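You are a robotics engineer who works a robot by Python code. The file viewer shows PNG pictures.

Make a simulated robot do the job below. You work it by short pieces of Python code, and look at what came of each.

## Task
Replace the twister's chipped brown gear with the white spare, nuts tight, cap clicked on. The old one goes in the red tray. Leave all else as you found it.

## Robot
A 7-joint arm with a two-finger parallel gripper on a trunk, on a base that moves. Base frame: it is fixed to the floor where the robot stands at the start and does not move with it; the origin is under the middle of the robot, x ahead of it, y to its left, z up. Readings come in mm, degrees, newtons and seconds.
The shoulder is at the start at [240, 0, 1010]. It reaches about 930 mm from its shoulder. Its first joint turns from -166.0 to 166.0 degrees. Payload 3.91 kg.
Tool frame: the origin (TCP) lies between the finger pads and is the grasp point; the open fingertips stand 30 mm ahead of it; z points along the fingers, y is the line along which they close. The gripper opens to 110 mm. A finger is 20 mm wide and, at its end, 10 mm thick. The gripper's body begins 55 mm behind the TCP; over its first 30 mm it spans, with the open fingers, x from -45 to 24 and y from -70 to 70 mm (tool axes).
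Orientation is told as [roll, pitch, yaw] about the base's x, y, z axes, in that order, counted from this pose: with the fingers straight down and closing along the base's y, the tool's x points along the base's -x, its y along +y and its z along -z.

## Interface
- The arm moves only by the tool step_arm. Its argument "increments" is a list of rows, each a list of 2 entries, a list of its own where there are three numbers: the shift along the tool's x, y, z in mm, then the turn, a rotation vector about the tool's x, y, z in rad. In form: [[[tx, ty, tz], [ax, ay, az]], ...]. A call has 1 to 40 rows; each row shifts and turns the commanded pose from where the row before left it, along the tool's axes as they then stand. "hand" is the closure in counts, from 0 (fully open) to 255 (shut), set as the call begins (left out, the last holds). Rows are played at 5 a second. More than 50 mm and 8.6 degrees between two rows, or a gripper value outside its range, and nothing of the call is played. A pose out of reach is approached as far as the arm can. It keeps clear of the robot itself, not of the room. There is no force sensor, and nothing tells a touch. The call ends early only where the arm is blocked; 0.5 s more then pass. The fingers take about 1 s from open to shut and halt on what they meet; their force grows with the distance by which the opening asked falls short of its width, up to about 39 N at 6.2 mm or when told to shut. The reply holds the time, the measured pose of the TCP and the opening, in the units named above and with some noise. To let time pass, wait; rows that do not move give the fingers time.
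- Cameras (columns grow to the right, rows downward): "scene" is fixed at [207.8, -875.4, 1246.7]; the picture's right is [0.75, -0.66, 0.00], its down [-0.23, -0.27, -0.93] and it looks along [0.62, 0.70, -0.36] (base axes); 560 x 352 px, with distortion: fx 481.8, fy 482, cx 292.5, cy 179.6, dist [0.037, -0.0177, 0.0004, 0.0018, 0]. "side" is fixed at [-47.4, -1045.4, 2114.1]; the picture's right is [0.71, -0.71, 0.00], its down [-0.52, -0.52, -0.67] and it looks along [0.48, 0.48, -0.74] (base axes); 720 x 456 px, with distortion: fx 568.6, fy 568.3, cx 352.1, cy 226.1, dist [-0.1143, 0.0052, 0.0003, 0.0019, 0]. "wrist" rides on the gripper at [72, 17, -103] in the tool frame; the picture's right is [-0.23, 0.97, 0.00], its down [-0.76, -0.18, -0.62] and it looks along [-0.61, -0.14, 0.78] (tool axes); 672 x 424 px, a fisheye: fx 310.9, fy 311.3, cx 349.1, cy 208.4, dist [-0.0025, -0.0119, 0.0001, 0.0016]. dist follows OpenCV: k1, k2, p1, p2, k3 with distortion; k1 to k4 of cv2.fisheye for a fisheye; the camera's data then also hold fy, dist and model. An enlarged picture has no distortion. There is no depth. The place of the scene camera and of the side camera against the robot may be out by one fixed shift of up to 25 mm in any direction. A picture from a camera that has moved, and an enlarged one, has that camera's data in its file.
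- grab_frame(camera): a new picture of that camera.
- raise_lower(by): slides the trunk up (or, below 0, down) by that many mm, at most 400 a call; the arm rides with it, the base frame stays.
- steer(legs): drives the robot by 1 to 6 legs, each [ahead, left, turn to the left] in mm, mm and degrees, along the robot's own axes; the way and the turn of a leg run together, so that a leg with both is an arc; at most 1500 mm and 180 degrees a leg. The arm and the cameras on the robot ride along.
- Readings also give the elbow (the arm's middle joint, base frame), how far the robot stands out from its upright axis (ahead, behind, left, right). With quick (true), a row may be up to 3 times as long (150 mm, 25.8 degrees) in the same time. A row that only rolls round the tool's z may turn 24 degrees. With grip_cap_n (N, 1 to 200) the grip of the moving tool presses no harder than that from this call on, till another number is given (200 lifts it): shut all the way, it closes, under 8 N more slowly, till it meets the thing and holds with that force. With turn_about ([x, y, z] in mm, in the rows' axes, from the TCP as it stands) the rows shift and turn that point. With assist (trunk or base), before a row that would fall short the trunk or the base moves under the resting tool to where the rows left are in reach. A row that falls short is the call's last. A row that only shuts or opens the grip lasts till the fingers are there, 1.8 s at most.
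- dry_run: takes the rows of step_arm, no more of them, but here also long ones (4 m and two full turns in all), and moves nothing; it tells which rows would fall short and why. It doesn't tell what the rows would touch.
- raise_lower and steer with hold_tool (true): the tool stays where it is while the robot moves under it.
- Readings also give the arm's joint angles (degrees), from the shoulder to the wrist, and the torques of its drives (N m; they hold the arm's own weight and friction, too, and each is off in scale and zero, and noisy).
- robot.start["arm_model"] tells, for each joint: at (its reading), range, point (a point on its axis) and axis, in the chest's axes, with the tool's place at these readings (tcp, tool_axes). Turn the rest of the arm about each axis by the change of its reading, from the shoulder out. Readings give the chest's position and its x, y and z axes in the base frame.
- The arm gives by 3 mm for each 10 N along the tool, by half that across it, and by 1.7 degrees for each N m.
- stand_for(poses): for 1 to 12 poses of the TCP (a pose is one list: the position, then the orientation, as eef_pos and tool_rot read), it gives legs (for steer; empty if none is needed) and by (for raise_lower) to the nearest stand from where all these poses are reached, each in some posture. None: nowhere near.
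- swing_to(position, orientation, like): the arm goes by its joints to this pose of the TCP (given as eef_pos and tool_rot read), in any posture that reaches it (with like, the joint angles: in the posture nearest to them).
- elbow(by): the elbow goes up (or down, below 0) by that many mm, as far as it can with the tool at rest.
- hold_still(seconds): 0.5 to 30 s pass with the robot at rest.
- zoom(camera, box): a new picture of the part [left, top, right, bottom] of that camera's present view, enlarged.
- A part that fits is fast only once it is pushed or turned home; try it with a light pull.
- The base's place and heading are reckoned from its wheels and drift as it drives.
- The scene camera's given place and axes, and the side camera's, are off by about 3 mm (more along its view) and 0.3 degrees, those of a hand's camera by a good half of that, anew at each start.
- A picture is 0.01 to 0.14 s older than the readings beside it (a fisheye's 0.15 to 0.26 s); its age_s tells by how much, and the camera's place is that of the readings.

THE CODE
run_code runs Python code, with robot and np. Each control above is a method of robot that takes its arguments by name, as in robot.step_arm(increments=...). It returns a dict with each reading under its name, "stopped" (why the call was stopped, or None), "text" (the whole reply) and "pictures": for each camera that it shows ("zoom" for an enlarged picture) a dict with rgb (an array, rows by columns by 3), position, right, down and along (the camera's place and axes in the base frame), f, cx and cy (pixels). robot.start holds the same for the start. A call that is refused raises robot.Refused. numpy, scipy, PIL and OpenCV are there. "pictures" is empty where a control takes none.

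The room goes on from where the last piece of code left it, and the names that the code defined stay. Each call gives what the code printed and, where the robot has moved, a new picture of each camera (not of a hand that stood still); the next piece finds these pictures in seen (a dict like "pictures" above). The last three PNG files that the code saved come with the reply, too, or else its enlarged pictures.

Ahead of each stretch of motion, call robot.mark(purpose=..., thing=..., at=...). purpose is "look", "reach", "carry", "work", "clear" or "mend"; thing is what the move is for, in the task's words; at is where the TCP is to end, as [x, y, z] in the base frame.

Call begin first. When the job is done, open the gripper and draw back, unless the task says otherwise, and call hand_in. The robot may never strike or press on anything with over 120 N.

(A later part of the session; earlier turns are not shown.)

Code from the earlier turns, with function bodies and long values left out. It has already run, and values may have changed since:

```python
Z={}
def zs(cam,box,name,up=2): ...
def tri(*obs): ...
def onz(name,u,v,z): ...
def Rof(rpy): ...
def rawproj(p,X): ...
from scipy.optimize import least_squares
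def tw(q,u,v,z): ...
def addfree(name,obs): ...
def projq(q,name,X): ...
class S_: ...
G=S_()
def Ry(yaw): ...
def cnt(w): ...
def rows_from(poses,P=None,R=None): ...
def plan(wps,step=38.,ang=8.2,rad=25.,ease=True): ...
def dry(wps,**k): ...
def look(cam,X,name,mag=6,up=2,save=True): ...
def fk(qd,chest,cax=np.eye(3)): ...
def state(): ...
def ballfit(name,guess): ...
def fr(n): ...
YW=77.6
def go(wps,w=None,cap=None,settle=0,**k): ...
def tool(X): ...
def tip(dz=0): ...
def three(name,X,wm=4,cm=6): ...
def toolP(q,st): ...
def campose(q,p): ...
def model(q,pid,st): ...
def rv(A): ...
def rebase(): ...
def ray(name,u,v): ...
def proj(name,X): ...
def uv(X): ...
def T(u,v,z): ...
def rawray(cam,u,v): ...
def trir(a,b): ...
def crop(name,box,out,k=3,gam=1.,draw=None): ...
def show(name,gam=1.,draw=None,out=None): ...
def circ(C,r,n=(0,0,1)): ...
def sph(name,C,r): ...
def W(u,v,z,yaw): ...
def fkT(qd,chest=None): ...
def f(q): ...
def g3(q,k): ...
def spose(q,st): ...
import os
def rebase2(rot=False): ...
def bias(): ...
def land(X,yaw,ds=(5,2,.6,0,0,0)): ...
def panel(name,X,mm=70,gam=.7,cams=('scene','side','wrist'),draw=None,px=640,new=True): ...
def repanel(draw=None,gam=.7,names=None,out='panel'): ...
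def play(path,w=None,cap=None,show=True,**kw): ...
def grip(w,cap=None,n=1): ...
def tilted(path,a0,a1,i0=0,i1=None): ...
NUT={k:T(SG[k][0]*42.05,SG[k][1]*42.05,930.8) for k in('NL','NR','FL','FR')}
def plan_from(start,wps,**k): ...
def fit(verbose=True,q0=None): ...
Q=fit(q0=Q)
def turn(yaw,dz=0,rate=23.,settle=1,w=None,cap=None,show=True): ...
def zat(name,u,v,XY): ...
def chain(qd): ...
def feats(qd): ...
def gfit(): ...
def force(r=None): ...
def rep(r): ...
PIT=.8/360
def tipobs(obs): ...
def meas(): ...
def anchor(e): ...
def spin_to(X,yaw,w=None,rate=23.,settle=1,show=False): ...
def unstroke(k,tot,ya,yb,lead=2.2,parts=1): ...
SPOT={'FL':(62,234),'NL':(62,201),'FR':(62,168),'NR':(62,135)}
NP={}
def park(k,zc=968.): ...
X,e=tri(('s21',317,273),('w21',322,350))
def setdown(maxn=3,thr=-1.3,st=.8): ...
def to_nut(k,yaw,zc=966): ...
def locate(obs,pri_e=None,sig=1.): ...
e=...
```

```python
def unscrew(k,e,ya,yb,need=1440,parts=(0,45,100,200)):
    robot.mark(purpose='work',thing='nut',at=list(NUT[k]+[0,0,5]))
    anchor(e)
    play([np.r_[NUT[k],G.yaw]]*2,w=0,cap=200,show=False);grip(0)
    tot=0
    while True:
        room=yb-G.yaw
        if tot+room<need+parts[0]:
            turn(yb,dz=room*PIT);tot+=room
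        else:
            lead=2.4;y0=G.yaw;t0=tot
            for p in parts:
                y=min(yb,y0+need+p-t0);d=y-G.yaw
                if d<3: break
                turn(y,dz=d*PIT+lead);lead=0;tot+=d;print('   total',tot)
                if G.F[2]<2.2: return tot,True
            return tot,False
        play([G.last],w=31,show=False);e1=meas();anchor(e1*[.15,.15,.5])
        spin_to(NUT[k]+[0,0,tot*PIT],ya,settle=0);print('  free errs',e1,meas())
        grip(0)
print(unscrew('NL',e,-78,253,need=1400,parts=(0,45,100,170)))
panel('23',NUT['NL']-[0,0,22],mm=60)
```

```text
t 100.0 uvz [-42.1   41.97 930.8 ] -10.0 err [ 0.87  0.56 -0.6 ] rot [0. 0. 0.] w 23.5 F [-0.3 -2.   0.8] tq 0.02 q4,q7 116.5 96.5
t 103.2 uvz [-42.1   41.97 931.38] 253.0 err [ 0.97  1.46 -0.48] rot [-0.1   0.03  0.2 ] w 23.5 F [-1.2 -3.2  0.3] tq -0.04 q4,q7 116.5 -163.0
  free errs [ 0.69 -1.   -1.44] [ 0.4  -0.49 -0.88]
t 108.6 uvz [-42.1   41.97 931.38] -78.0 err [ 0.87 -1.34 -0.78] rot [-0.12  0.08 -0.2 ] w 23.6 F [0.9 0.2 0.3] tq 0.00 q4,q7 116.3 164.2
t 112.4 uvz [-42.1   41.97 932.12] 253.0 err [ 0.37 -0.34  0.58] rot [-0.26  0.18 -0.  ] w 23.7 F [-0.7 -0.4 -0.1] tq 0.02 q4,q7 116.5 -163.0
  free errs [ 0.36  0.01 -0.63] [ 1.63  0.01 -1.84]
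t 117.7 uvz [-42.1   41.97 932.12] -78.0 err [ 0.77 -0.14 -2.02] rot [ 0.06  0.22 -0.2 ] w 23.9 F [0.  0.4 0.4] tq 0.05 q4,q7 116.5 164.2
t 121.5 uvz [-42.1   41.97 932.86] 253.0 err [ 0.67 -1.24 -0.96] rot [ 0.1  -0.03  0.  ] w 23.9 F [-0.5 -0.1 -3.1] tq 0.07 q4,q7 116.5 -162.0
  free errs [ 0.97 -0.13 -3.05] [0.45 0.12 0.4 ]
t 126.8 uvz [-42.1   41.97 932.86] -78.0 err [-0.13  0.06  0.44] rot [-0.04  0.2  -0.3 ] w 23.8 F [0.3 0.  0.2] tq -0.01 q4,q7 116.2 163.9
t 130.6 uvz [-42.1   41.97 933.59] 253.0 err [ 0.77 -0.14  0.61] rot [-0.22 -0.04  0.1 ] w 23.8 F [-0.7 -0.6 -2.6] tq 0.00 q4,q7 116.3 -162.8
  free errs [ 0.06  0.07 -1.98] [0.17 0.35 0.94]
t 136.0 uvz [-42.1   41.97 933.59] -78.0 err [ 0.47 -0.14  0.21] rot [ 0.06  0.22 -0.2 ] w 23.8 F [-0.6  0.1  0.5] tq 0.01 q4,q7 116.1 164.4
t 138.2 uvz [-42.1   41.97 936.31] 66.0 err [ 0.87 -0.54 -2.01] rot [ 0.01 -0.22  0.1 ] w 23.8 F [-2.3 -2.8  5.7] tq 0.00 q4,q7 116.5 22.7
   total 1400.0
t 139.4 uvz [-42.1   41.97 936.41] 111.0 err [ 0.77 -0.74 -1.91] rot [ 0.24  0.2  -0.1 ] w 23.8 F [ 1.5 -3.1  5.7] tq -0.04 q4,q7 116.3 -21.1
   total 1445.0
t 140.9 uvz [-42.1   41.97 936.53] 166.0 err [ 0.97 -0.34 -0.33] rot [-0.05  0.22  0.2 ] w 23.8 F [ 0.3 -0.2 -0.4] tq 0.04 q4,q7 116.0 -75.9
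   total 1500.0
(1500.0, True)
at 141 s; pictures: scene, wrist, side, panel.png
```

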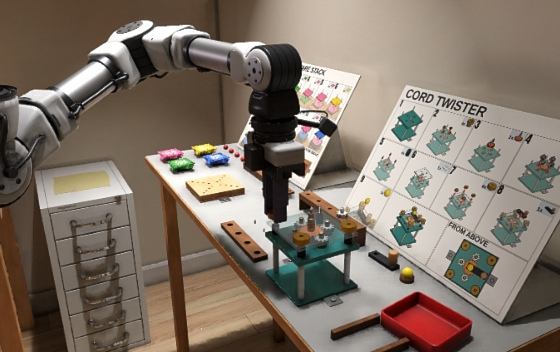

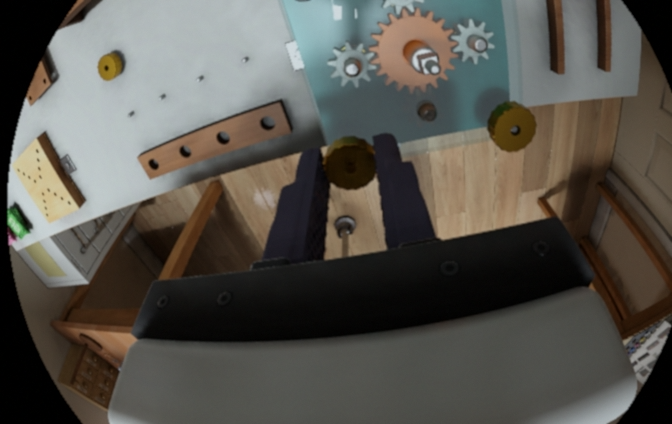

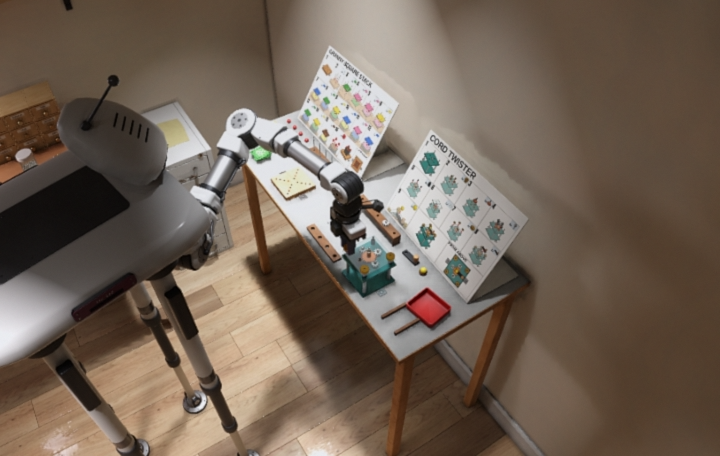

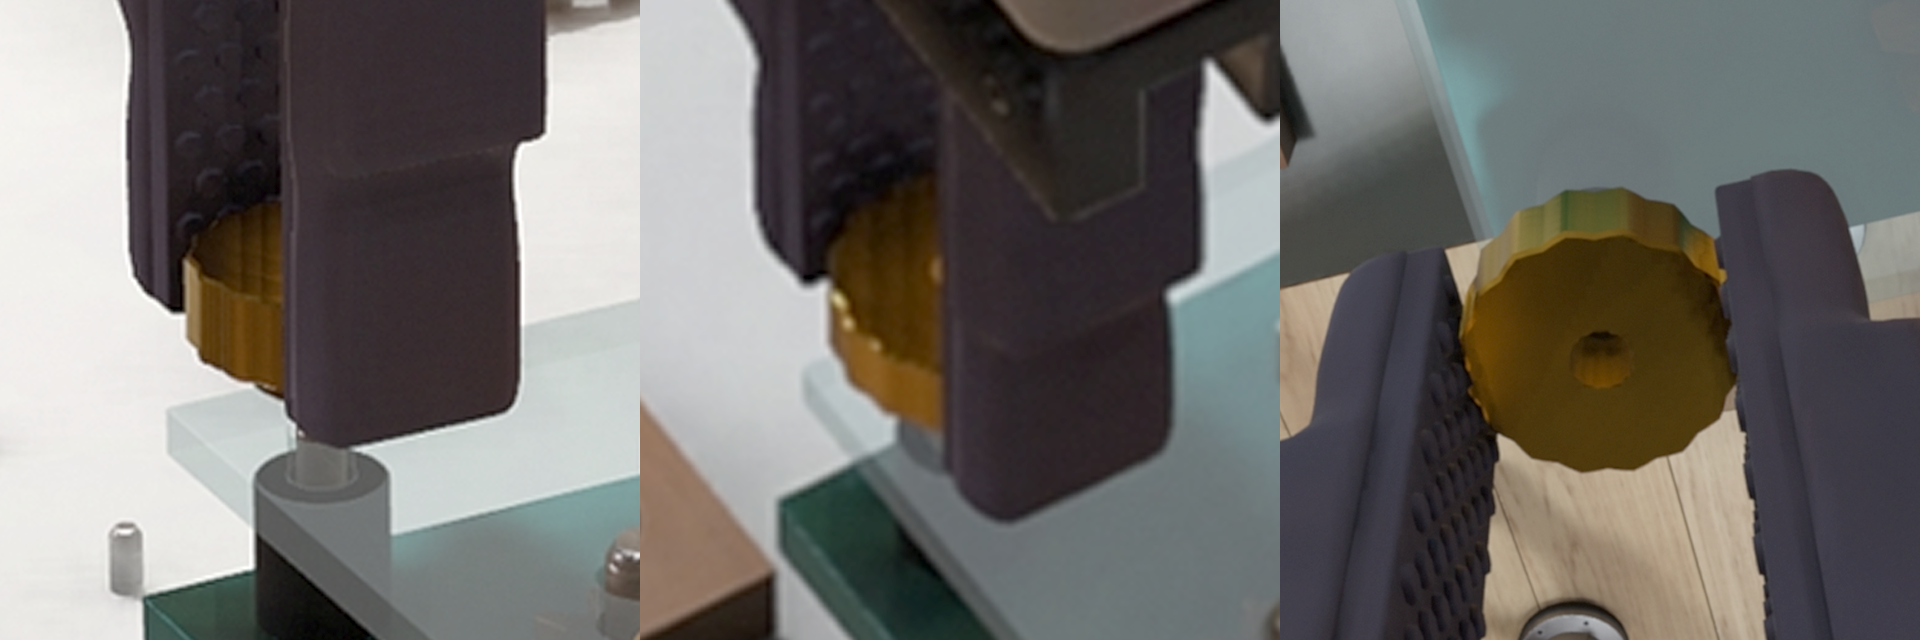

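```python
def park(k,zc=968.):
    u,v=SPOT[k];X=T(u,v,832.3);robot.mark(purpose='carry',thing='nut',at=list(X))
    y0=G.yaw;P=G.P.copy()
    path=[np.r_[P+[0,0,d],y0] for d in (2,6,12)]
    path+=plan_from(path[-1],[(P[0],P[1],zc,y0+.08*(YW-y0)),W(u,v,zc-10,YW),W(u,v,842,YW)],rad=26)[:-1]+land(X,YW,(4.5,1.6,.4,0,0,0))
    play(path);NP[k]=G.P.copy();print(meas())
park('NL',960)
panel('24',G.P-[0,0,25],mm=60,cams=('side','wrist'));os.rename('panel.png','p0.png')
to_nut('FR',-20)
print(meas(),[l for l in G.r['text'].split('\n') if 'allow' in l])
panel('25',G.P-[0,0,25],mm=60)
```

```text
t 145.8 uvz [ 62.  201.  832.3] 77.6 err [ 0.58 -1.33  1.2 ] rot [-0.08  0.12  0.1 ] w 23.8 F [ 0.   0.2 -2.3] tq 0.01 q4,q7 104.8 37.7
[ 0.44 -1.19  0.68]
t 146.6 uvz [ 62.  201.  832.3] 77.6 err [-1.22 -0.63 -0.1 ] rot [-0.08  0.12  0.1 ] w 33.9 F [-0.1  0.1  0.6] tq 0.02 q4,q7 105.0 37.6
t 150.9 uvz [ 42.07 -42.06 930.8 ] -20.0 err [-0.23 -0.36 -0.7 ] rot [-0.03 -0.09  0.1 ] w 33.9 F [-0.   0.1  0.4] tq -0.02 q4,q7 93.0 113.2
[-0.03 -0.39 -0.82] ["joints allow a turn about the tool's z of: [60.0, -290.0]"]
at 151 s; pictures: scene, wrist, side, p0.png, panel.png
```

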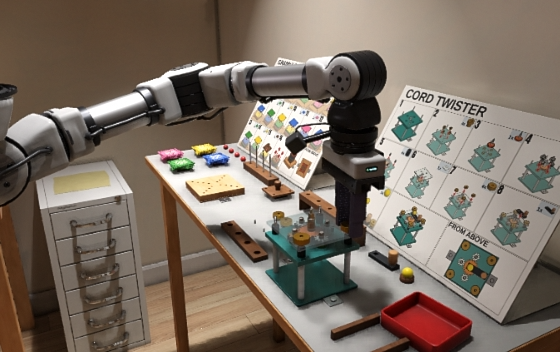

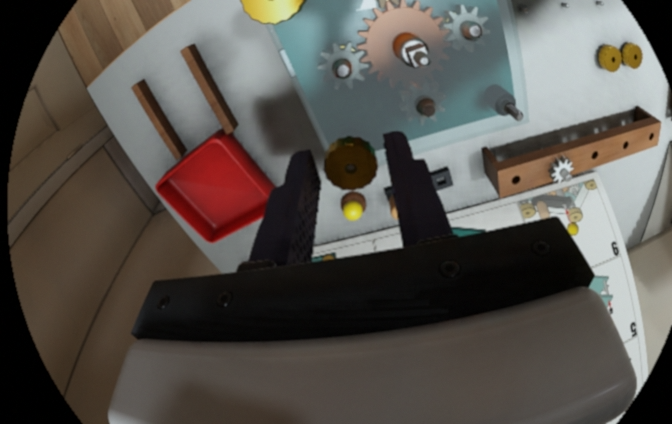

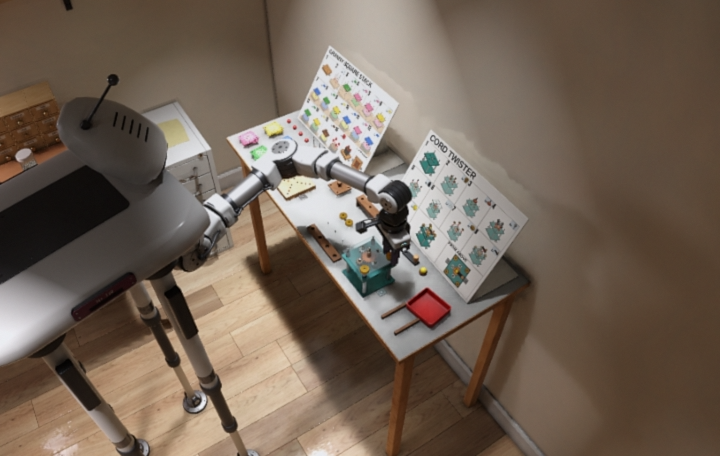

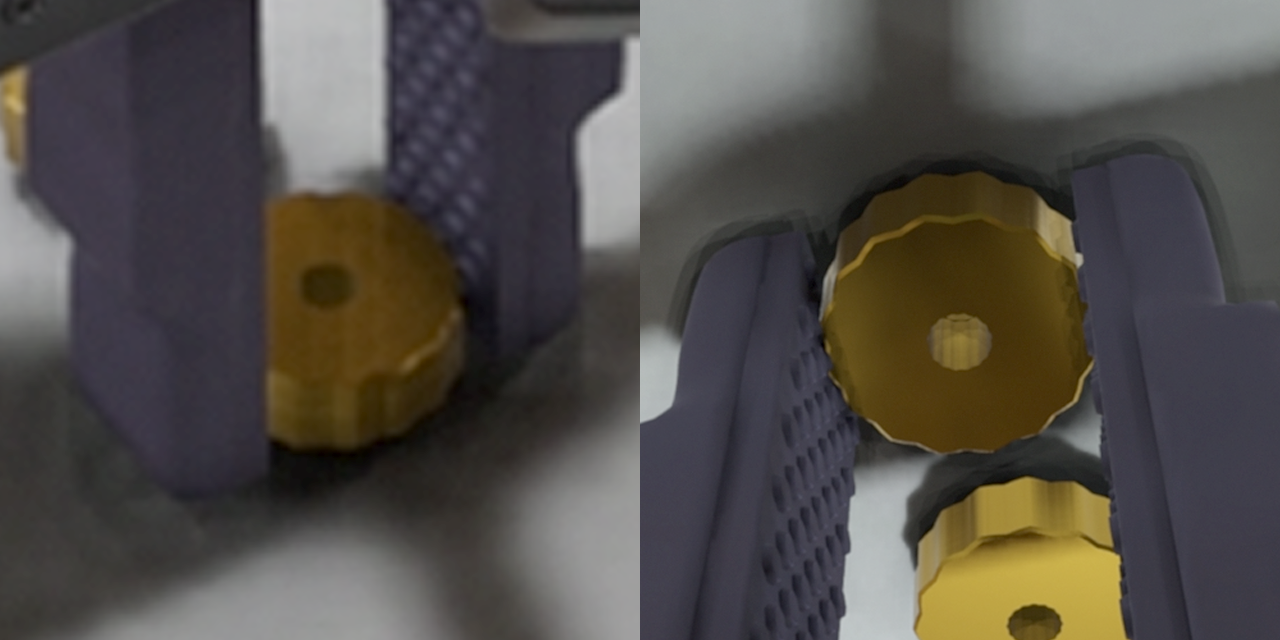

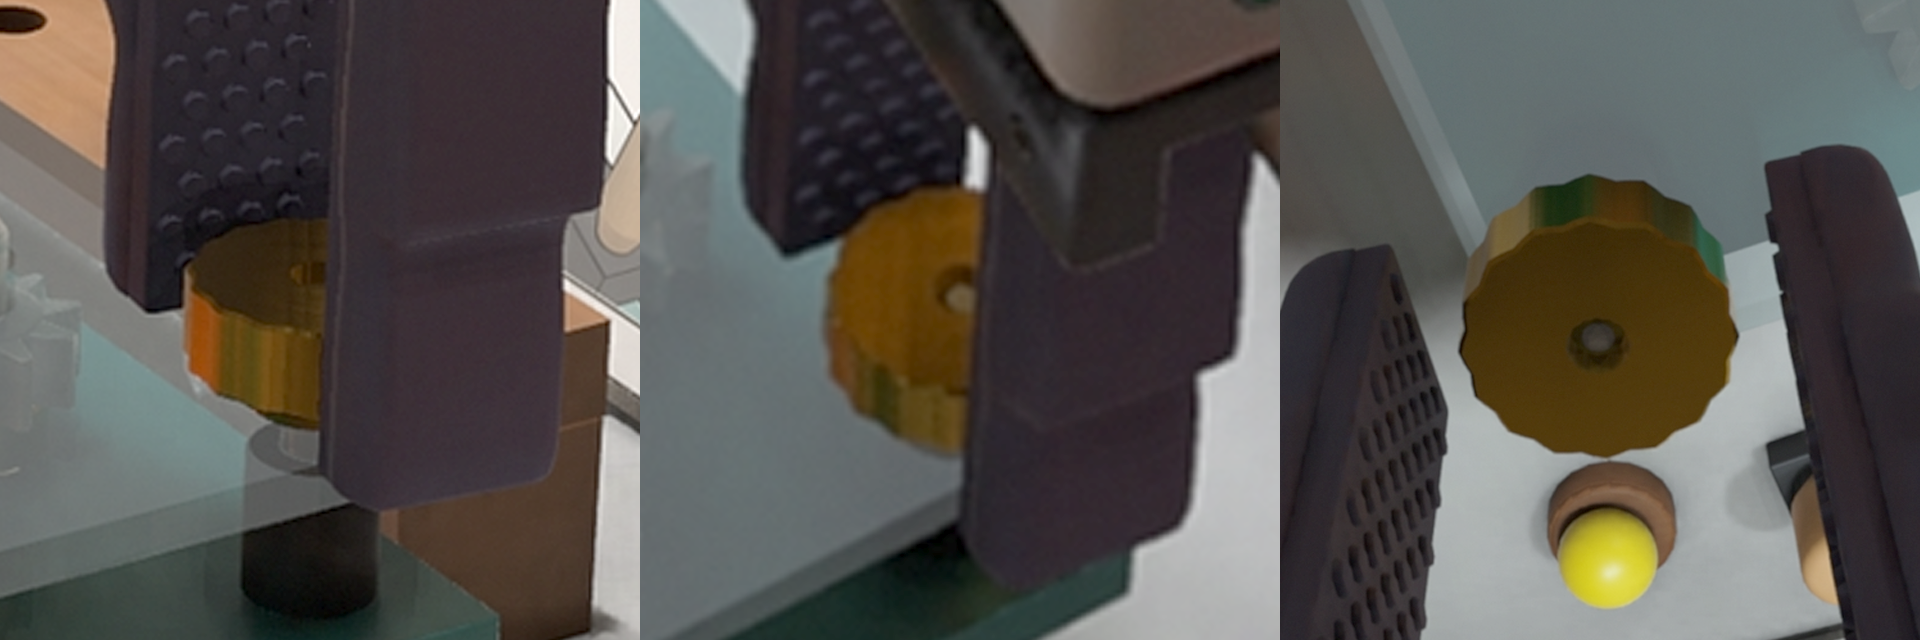

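```python
e=locate([('c25',149,313,'tip:1:1'),('c25',320,476,'tip:1:-1'),('s25',144,256,'tip:1:1'),('w25',318,345,'nut:FR')])
def unscrew(k,e,ya,yb,need=1505,parts=(0,60,150)):
    robot.mark(purpose='work',thing='nut',at=list(NUT[k]+[0,0,5]))
    anchor(e)
    play([np.r_[NUT[k],G.yaw]]*4,w=0,cap=200)
    tot=0
    while True:
        room=yb-G.yaw
        if tot+room<need+parts[0]:
            turn(yb,dz=room*PIT,settle=0);tot+=room
        else:
            lead=2.6;y0=G.yaw;t0=tot
            for p in parts:
                y=min(yb,y0+need+p-t0);d=y-G.yaw
                if d<3: break
                turn(y,dz=d*PIT+lead);lead=0;tot+=d;print('   total',tot)
                if G.F[2]<2.2: return tot,True
            return tot,False
        play([G.last],w=31,show=False)
        spin_to(NUT[k]+[0,0,tot*PIT],ya,settle=0);e2=meas();anchor(e2*[.1,.1,.2]);print('  free err',e2)
        play([G.last],w=0,show=False)
print(unscrew('FR',e,-72,259))
panel('26',NUT['FR']-[0,0,22],mm=60)
```

```text
hand offset [ 0.62 -0.24 -0.9 ] res [-1.   0.3  0.5 -0.4  0.1  0.6  0.1 -0.1  0.9  0.2 -0.1]
t 151.8 uvz [ 42.07 -42.06 930.8 ] -20.0 err [-0.03  0.34  0.1 ] rot [-0.13 -0.06  0.1 ] w 23.5 F [0.2 0.1 0.2] tq 0.02 q4,q7 93.2 113.0
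t 155.2 uvz [ 42.07 -42.06 931.42] 259.0 err [-0.03  0.44  0.18] rot [ 0.08 -0.12  0.3 ] w 23.5 F [-1.5 -2.5 -0.9] tq 0.08 q4,q7 93.1 -162.4
  free err [-0.55  0.25  0.8 ]
t 164.3 uvz [ 42.01 -42.05 932.32] 259.0 err [ 0.02  0.22 -0.12] rot [-0.02 -0.1   0.4 ] w 23.1 F [-2.2 -1.8 -3.1] tq 0.03 q4,q7 93.1 -163.1
  free err [-0.32 -0.3  -0.43]
t 173.3 uvz [ 42.04 -42.1  932.8 ] 259.0 err [ 0.3  -1.23 -0.6 ] rot [-0.12 -0.08  0.5 ] w 23.4 F [-1.9 -2.6 -3.7] tq 0.07 q4,q7 93.1 -162.4
  free err [-0.69  0.05 -2.88]
t 182.3 uvz [ 42.   -42.07 933.05] 259.0 err [ 1.04  0.24 -1.95] rot [-0.1   0.02  0.4 ] w 23.3 F [-2.9  1.8 -0.6] tq 0.02 q4,q7 93.2 -162.5
  free err [ 0.11 -0.4  -1.98]
t 190.6 uvz [ 42.09 -42.1  936.35] 161.0 err [-0.44  0.38 -1.35] rot [-0.16 -0.16  0.3 ] w 23.0 F [-0.4  0.2  0.4] tq 0.05 q4,q7 93.1 -65.9
   total 1505.0
(1505.0, True)
at 191 s; pictures: scene, wrist, side, panel.png
```

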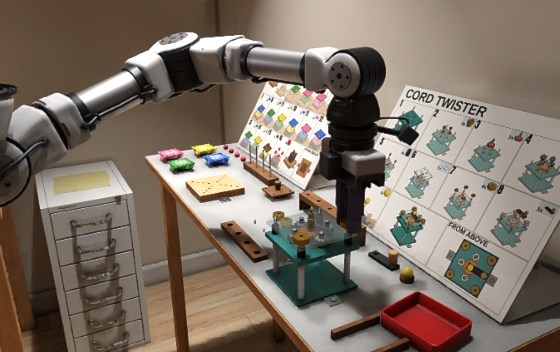

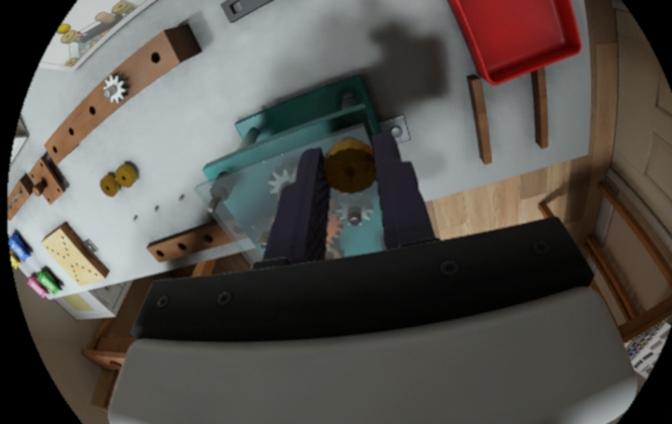

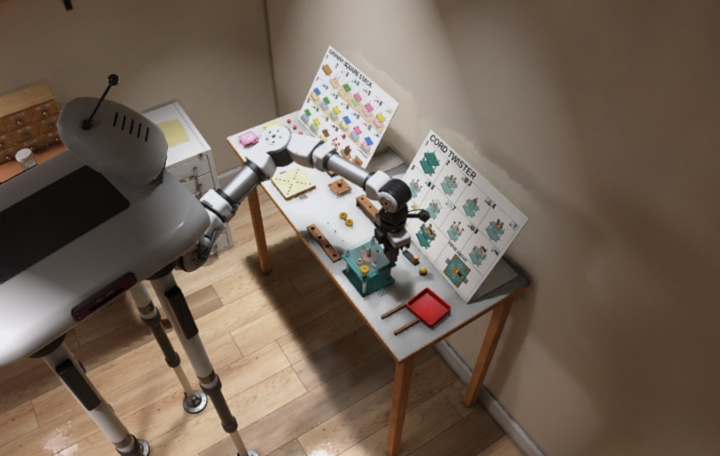

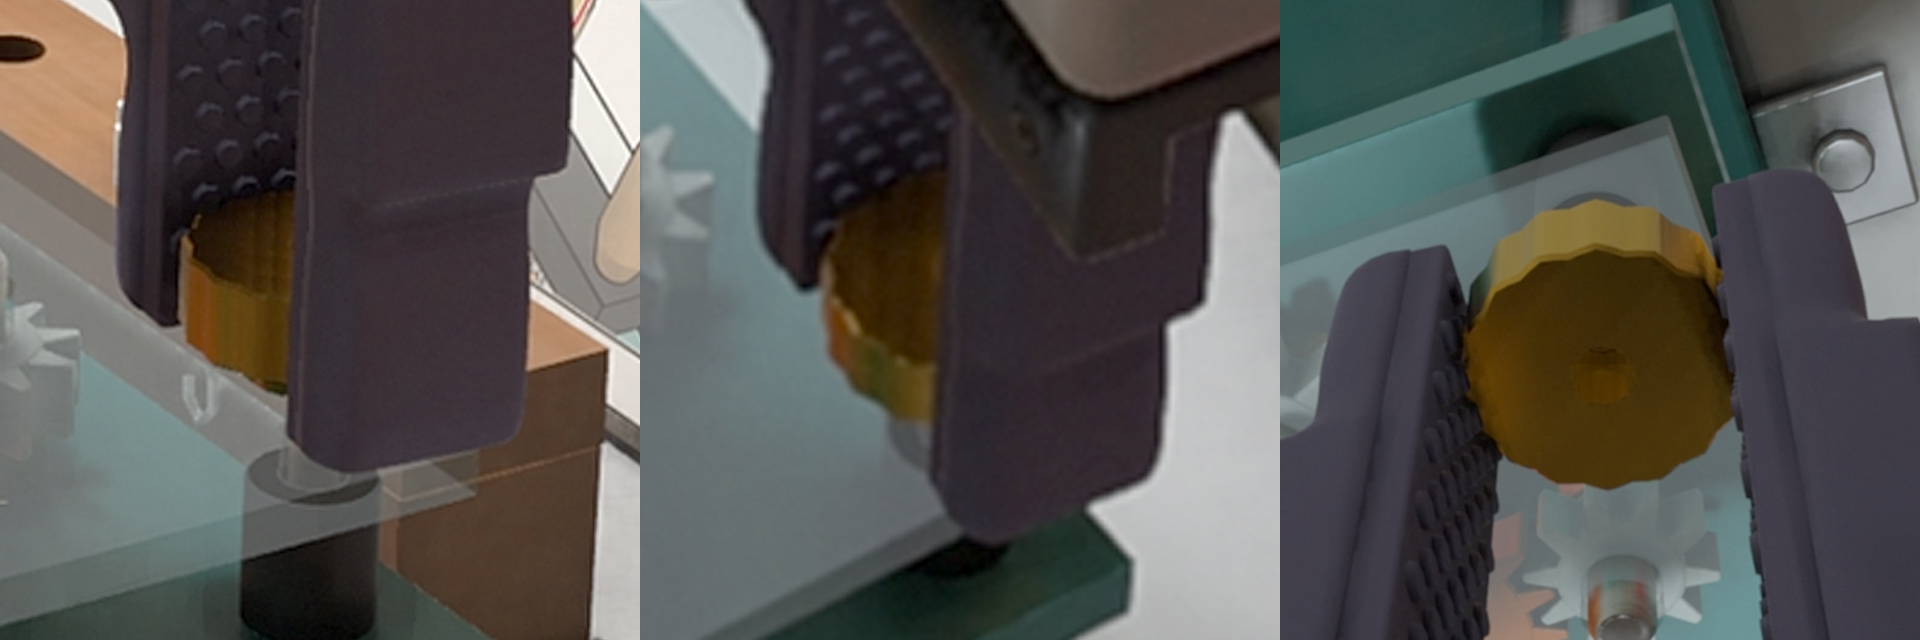

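```python
park('FR',960)
setdown(2,thr=-1.0);NP['FR']=G.P.copy()
panel('27',G.P-[0,0,25],mm=60,cams=('side','wrist'));os.rename('panel.png','p0.png')
to_nut('NR',-20,zc=970)
print(meas(),[l for l in G.r['text'].split('\n') if 'allow' in l])
panel('28',G.P-[0,0,25],mm=60)
```

```text
t 195.4 uvz [ 62.  168.  832.3] 77.6 err [-0.52 -0.11 -2.2 ] rot [-0.2   0.04  0.  ] w 23.0 F [-0.4  0.2 -0.1] tq 0.00 q4,q7 104.9 33.8
[-0.06  0.27 -2.02]
t 195.9 uvz [ 62.  168.  831.5] 77.6 err [-0.52 -0.11 -1.4 ] rot [-0.2   0.04  0.  ] w 23.0 F [-0.3  0.1 -0.3] tq 0.01 q4,q7 104.9 33.8
t 196.4 uvz [ 62.  168.  830.7] 77.6 err [-0.52 -0.11 -0.6 ] rot [-0.2   0.04  0.  ] w 23.0 F [-0.4  0.2 -1.9] tq 0.00 q4,q7 104.9 33.8
t 197.2 uvz [ 62.  168.  830.7] 77.6 err [-0.62 -0.11 -0.9 ] rot [-0.1   0.02  0.  ] w 34.3 F [-0.3 -0.1 -3.9] tq -0.01 q4,q7 104.9 33.8
t 201.5 uvz [-42.03 -42.13 930.8 ] -20.0 err [-0.29 -2.2  -1.8 ] rot [ 0.09 -0.03  0.1 ] w 34.2 F [-0.   0.2  0.4] tq 0.01 q4,q7 109.1 100.4
[-0.18 -1.45 -1.63] ["joints allow a turn about the tool's z of: [70.0, -280.0]"]
at 202 s; pictures: scene, wrist, side, p0.png, panel.png
```

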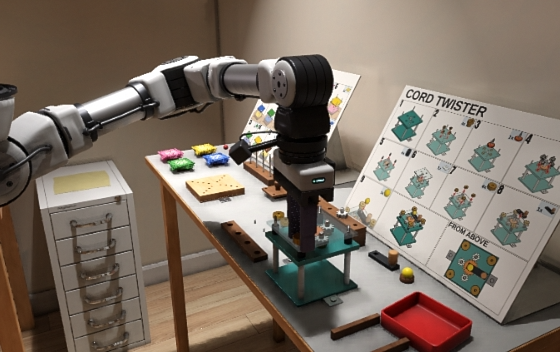

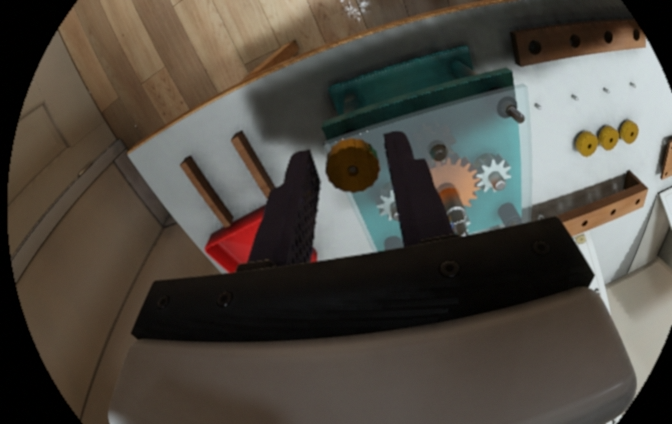

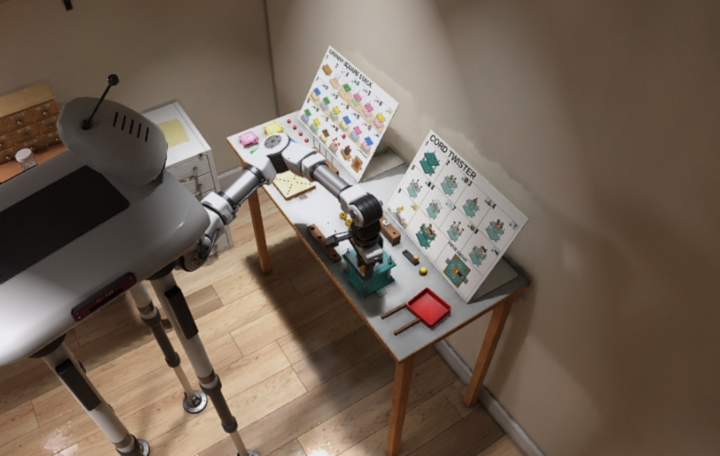

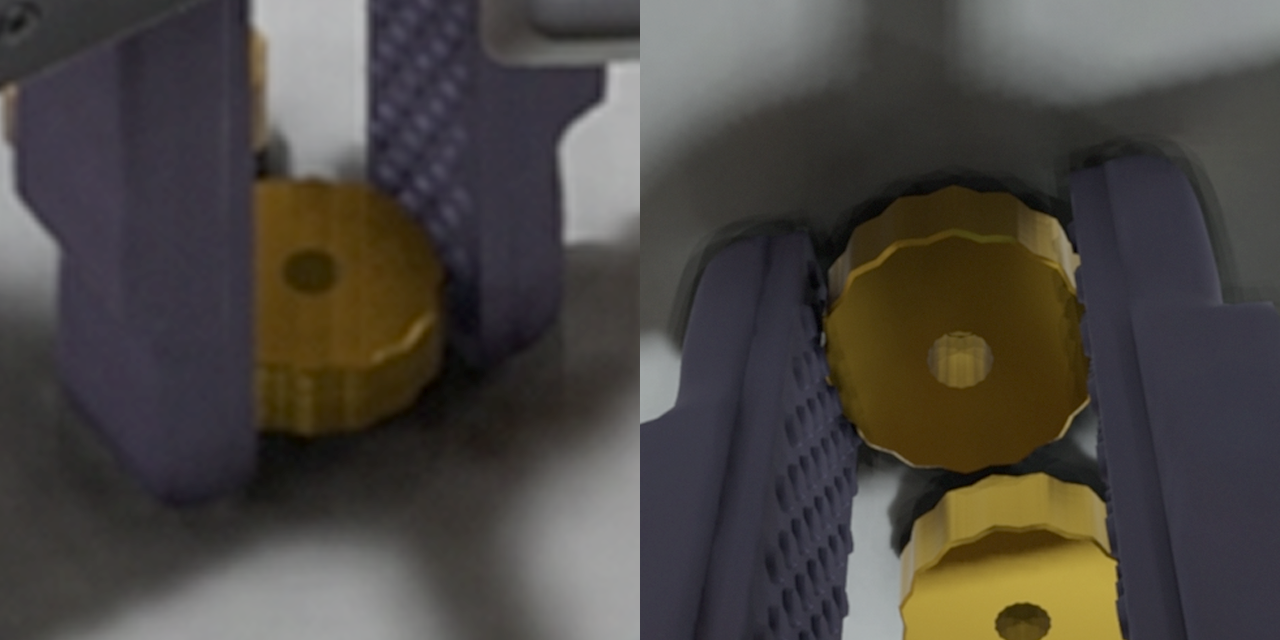

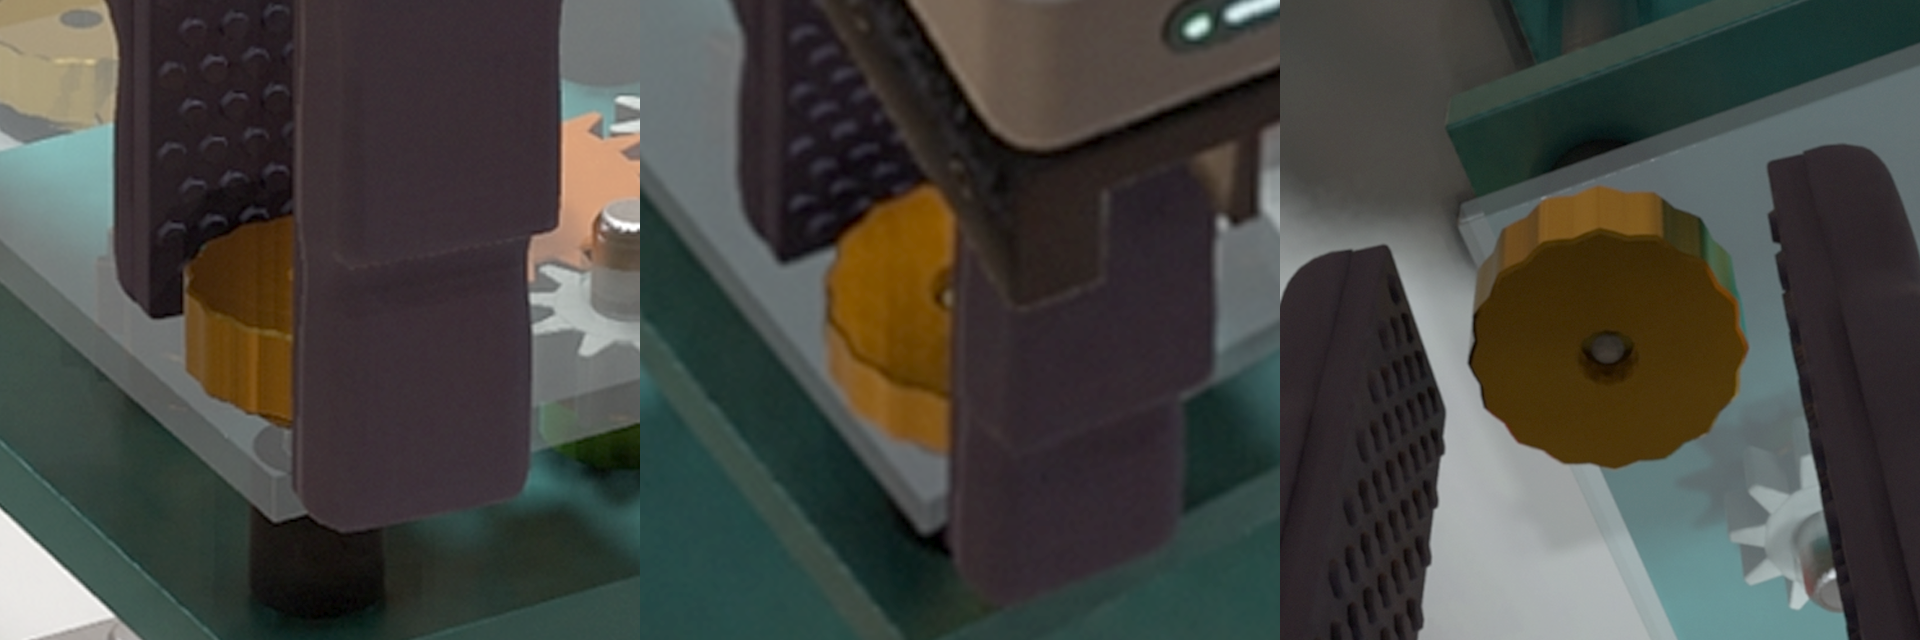

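```python
e=locate([('c28',150,319,'tip:1:1'),('c28',294,493,'tip:1:-1'),('s28',139,266,'tip:1:1'),('w28',328,357,'nut:NR'),('w28',165,129,'plt:NR')])
print(unscrew('NR',e,-84,246))
panel('29',NUT['NR']-[0,0,22],mm=60)
```

```text
hand offset [-0.71 -0.29 -1.57] res [ 0.3  0.4 -0.2 -0.4  0.3  0.2 -0.6  0.8  0.9 -1.1 -0.8  1.7  0.1]
t 202.4 uvz [-42.03 -42.13 930.8 ] -20.0 err [-0.39  0.4   0.1 ] rot [0.  0.  0.1] w 23.9 F [0.6 0.4 0.1] tq 0.00 q4,q7 109.1 100.5
t 205.6 uvz [-42.03 -42.13 931.39] 246.0 err [ 0.21  0.6  -0.49] rot [0.13 0.05 0.2 ] w 23.9 F [-0.3 -0.4 -0.4] tq 0.00 q4,q7 108.9 -161.2
  free err [-0.4  -0.92  0.07]
t 214.6 uvz [-42.05 -42.22 932.14] 246.0 err [-0.85 -1.11 -1.24] rot [-0.27  0.12  0.1 ] w 23.7 F [ 1.8  1.3 -0.8] tq 0.04 q4,q7 109.0 -161.6
  free err [ 0.03 -0.09 -0.96]
t 224.1 uvz [-42.03 -42.13 932.67] 246.0 err [-0.69 -0.79 -1.47] rot [-0.27  0.12  0.3 ] w 23.3 F [-0.6  0.1 -3. ] tq 0.07 q4,q7 109.1 -162.6
  free err [ 0.78  0.41 -1.25]
t 233.1 uvz [-41.97 -42.07 933.34] 246.0 err [-0.77  0.26 -1.94] rot [-0.04 -0.09  0.2 ] w 23.4 F [-0.1  0.  -3.2] tq 0.04 q4,q7 109.1 -161.5
  free err [ 0.11 -0.46 -2.01]
t 241.4 uvz [-42.01 -42.17 936.34] 165.0 err [ 0.3   0.14 -1.64] rot [-0.19  0.05  0.1 ] w 23.4 F [-0.4 -0.2  0.5] tq -0.02 q4,q7 108.9 -81.7
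   total 1505.0
(1505.0, True)
at 241 s; pictures: scene, wrist, side, panel.png
```

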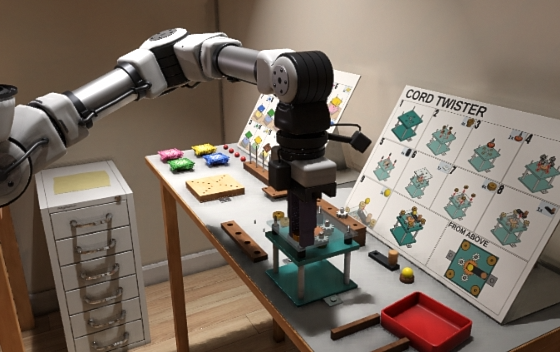

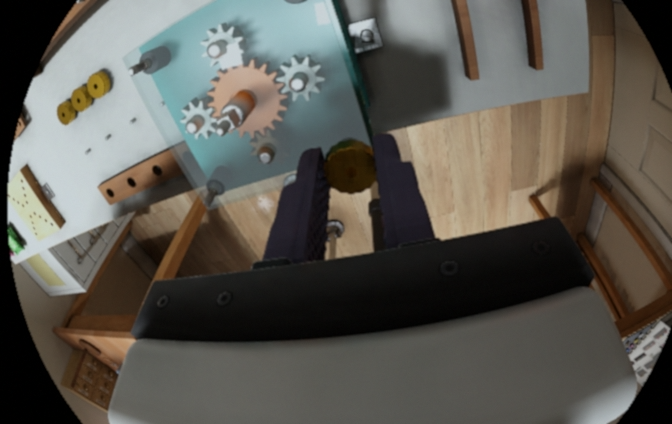

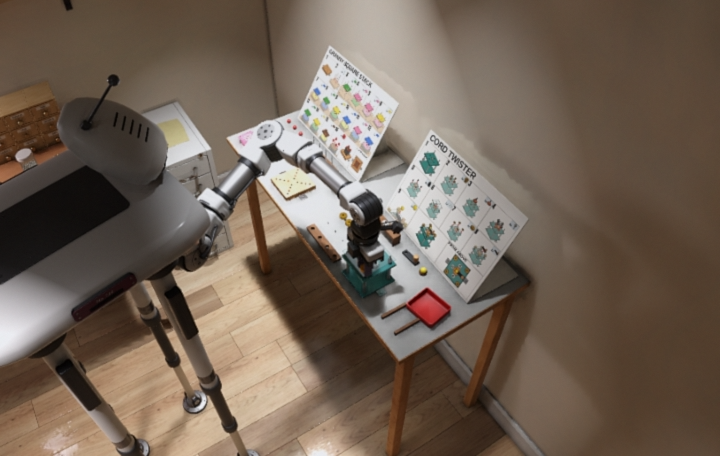

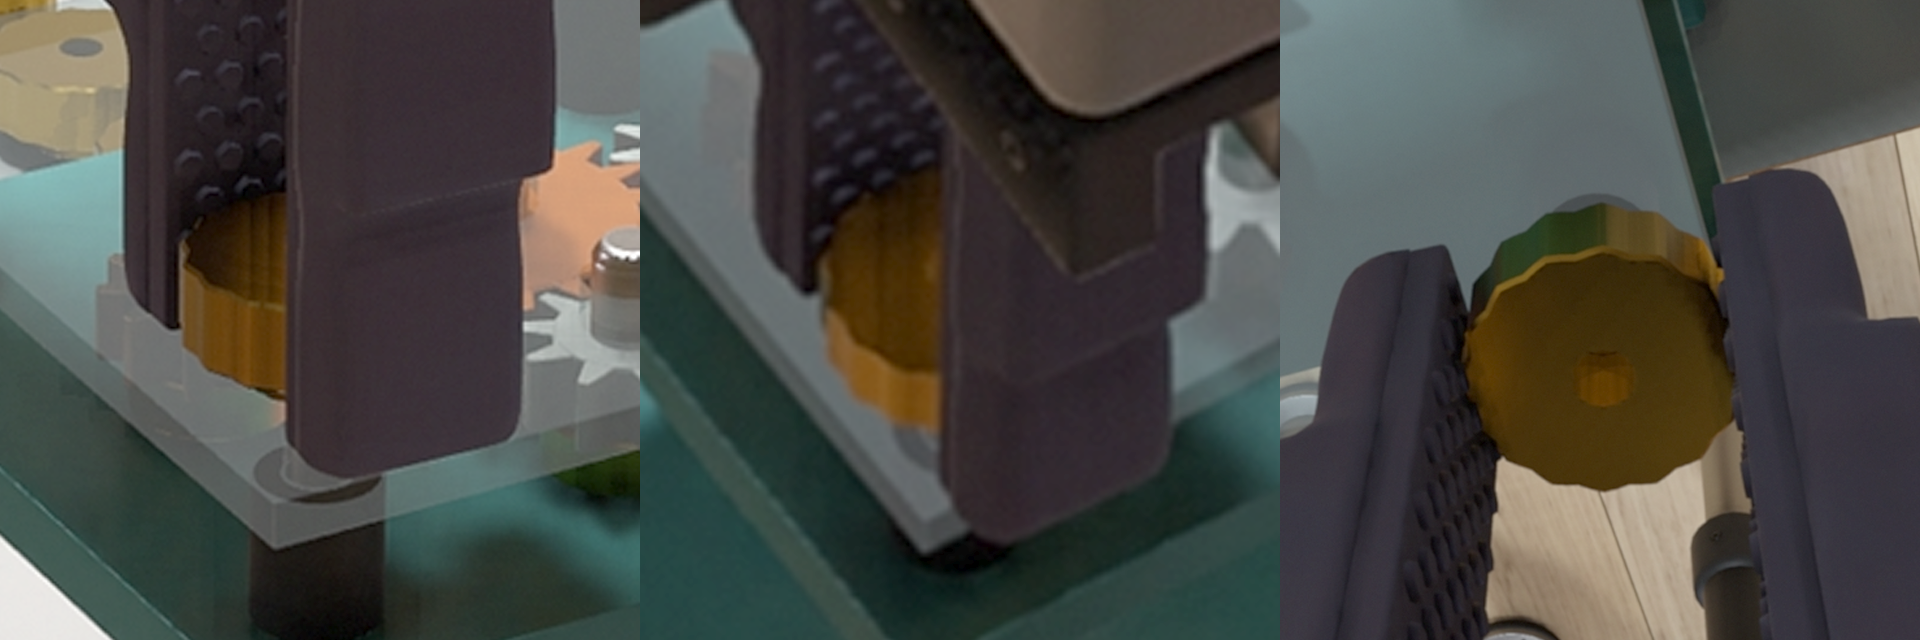

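```python
park('NR',972)
YL=Q['yaw']
robot.mark(purpose='clear',thing='nut',at=list(G.P+[0,0,100]))
grip(34);e1=meas();anchor(e1*[.4,.4,.7])
robot.mark(purpose='reach',thing='clear lid',at=list(T(0,0,918)))
P=G.P
path=plan([(P[0],P[1],915,YW),(P[0],P[1],972,YW-12),W(0,0,972,YL+8),W(0,0,938,YL)],rad=24)[:-1]+land(T(0,0,934),YL,(1.2,.3,0,0,0,0))
play(path[:4],show=False);play(path[4:],w=110)
print(e1,meas())
panel('30',T(0,0,897),mm=150,px=900,cams=('scene','wrist'))
```

```text
t 246.5 uvz [ 62.  135.  832.3] 77.6 err [ 1.79 -0.38 -2.4 ] rot [-0.06  0.22  0.3 ] w 23.4 F [-0.8 -0.2 -0.7] tq 0.03 q4,q7 103.9 30.5
[ 0.64 -0.59 -1.65]
t 247.3 uvz [ 62.  135.  832.3] 77.6 err [ 1.49 -0.38 -2.7 ] rot [-0.08  0.12  0.2 ] w 34.0 F [ 0.6 -0.  -1.4] tq -0.03 q4,q7 104.0 30.4
t 252.3 uvz [  0.   0. 934.] -12.4 err [ 0.69  0.51 -1.8 ] rot [-0.17  0.14 -0.07] w 109.5 F [0.2 0.1 0.7] tq 0.00 q4,q7 105.4 101.9
[ 0.34 -0.64 -1.98] [ 0.59  0.84 -1.58]
at 252 s; pictures: scene, wrist, side, panel.png
```

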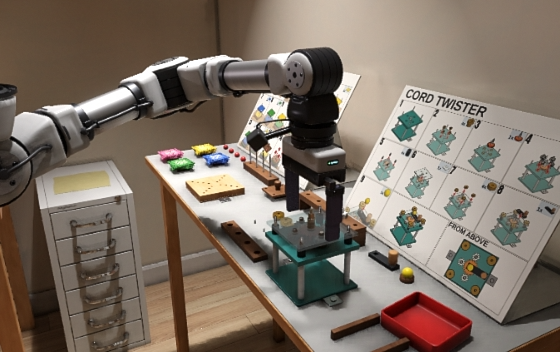

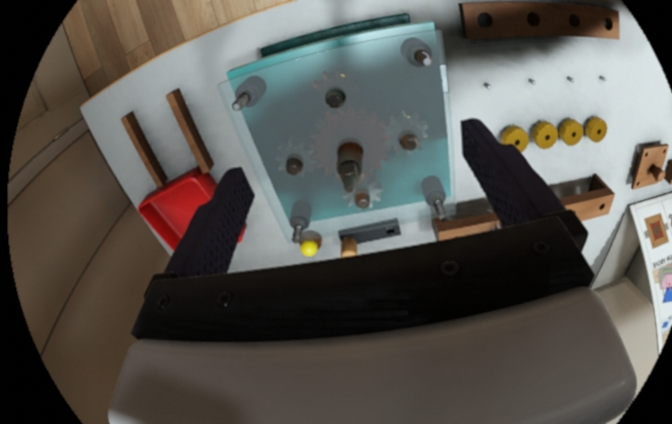

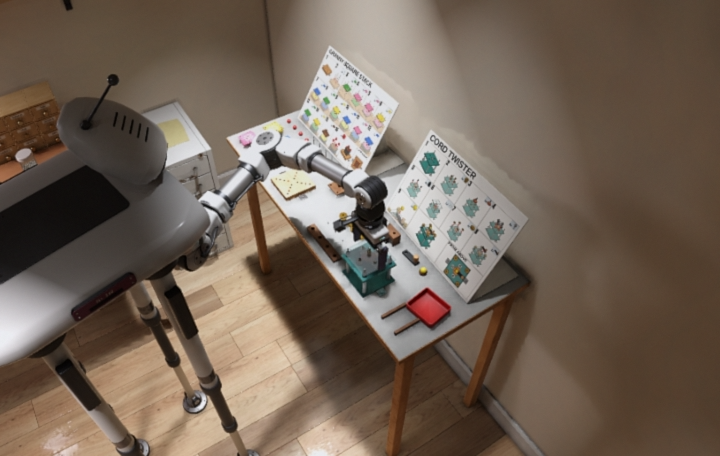

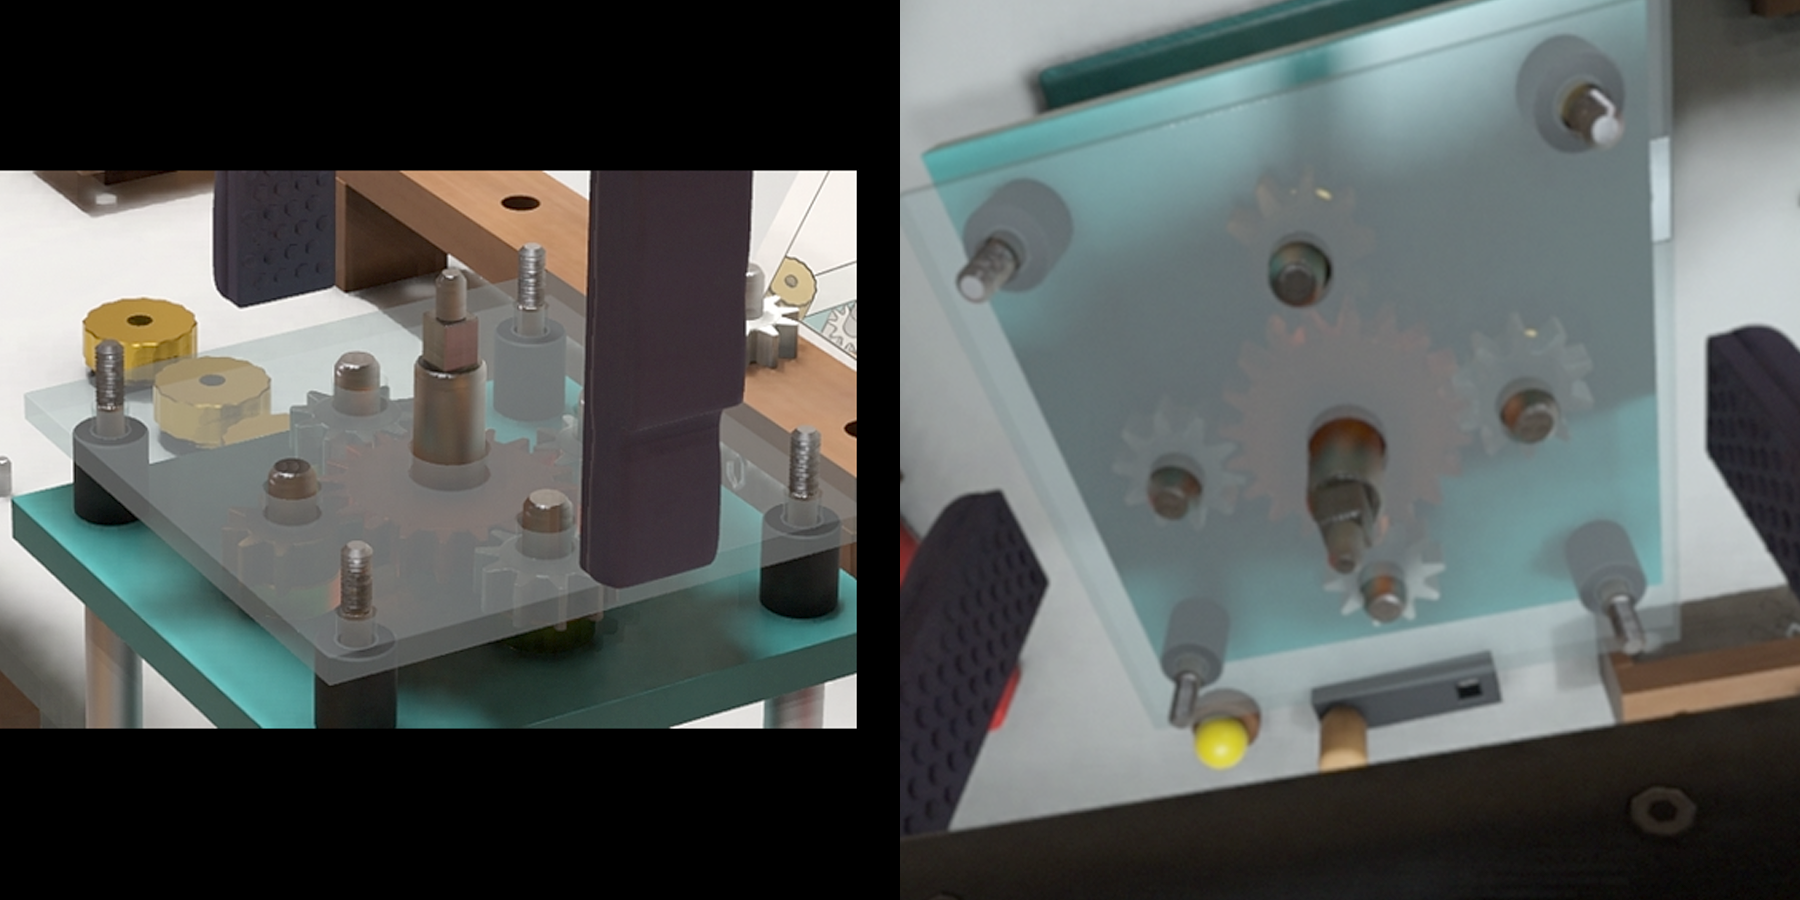

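```python
for k,a in dict(NL=(109,345),NR=(356,547),FL=(532,248),FR=(805,432)).items(): print(k,zat('c30',*a,NUT[k]))
look('wrist',T(-12,0,897),'w30t',mag=2.5);look('side',T(0,0,900),'s30',save=False);crop('s30',[380,130,1080,760],'s30c',1)
```

```text
NL (np.float64(908.55), 0.03)
NR (np.float64(908.57), 0.19)
FL (np.float64(908.47), -0.05)
FR (np.float64(908.24), 0.18)
at 252 s; pictures: w30t.png, s30c.png
```

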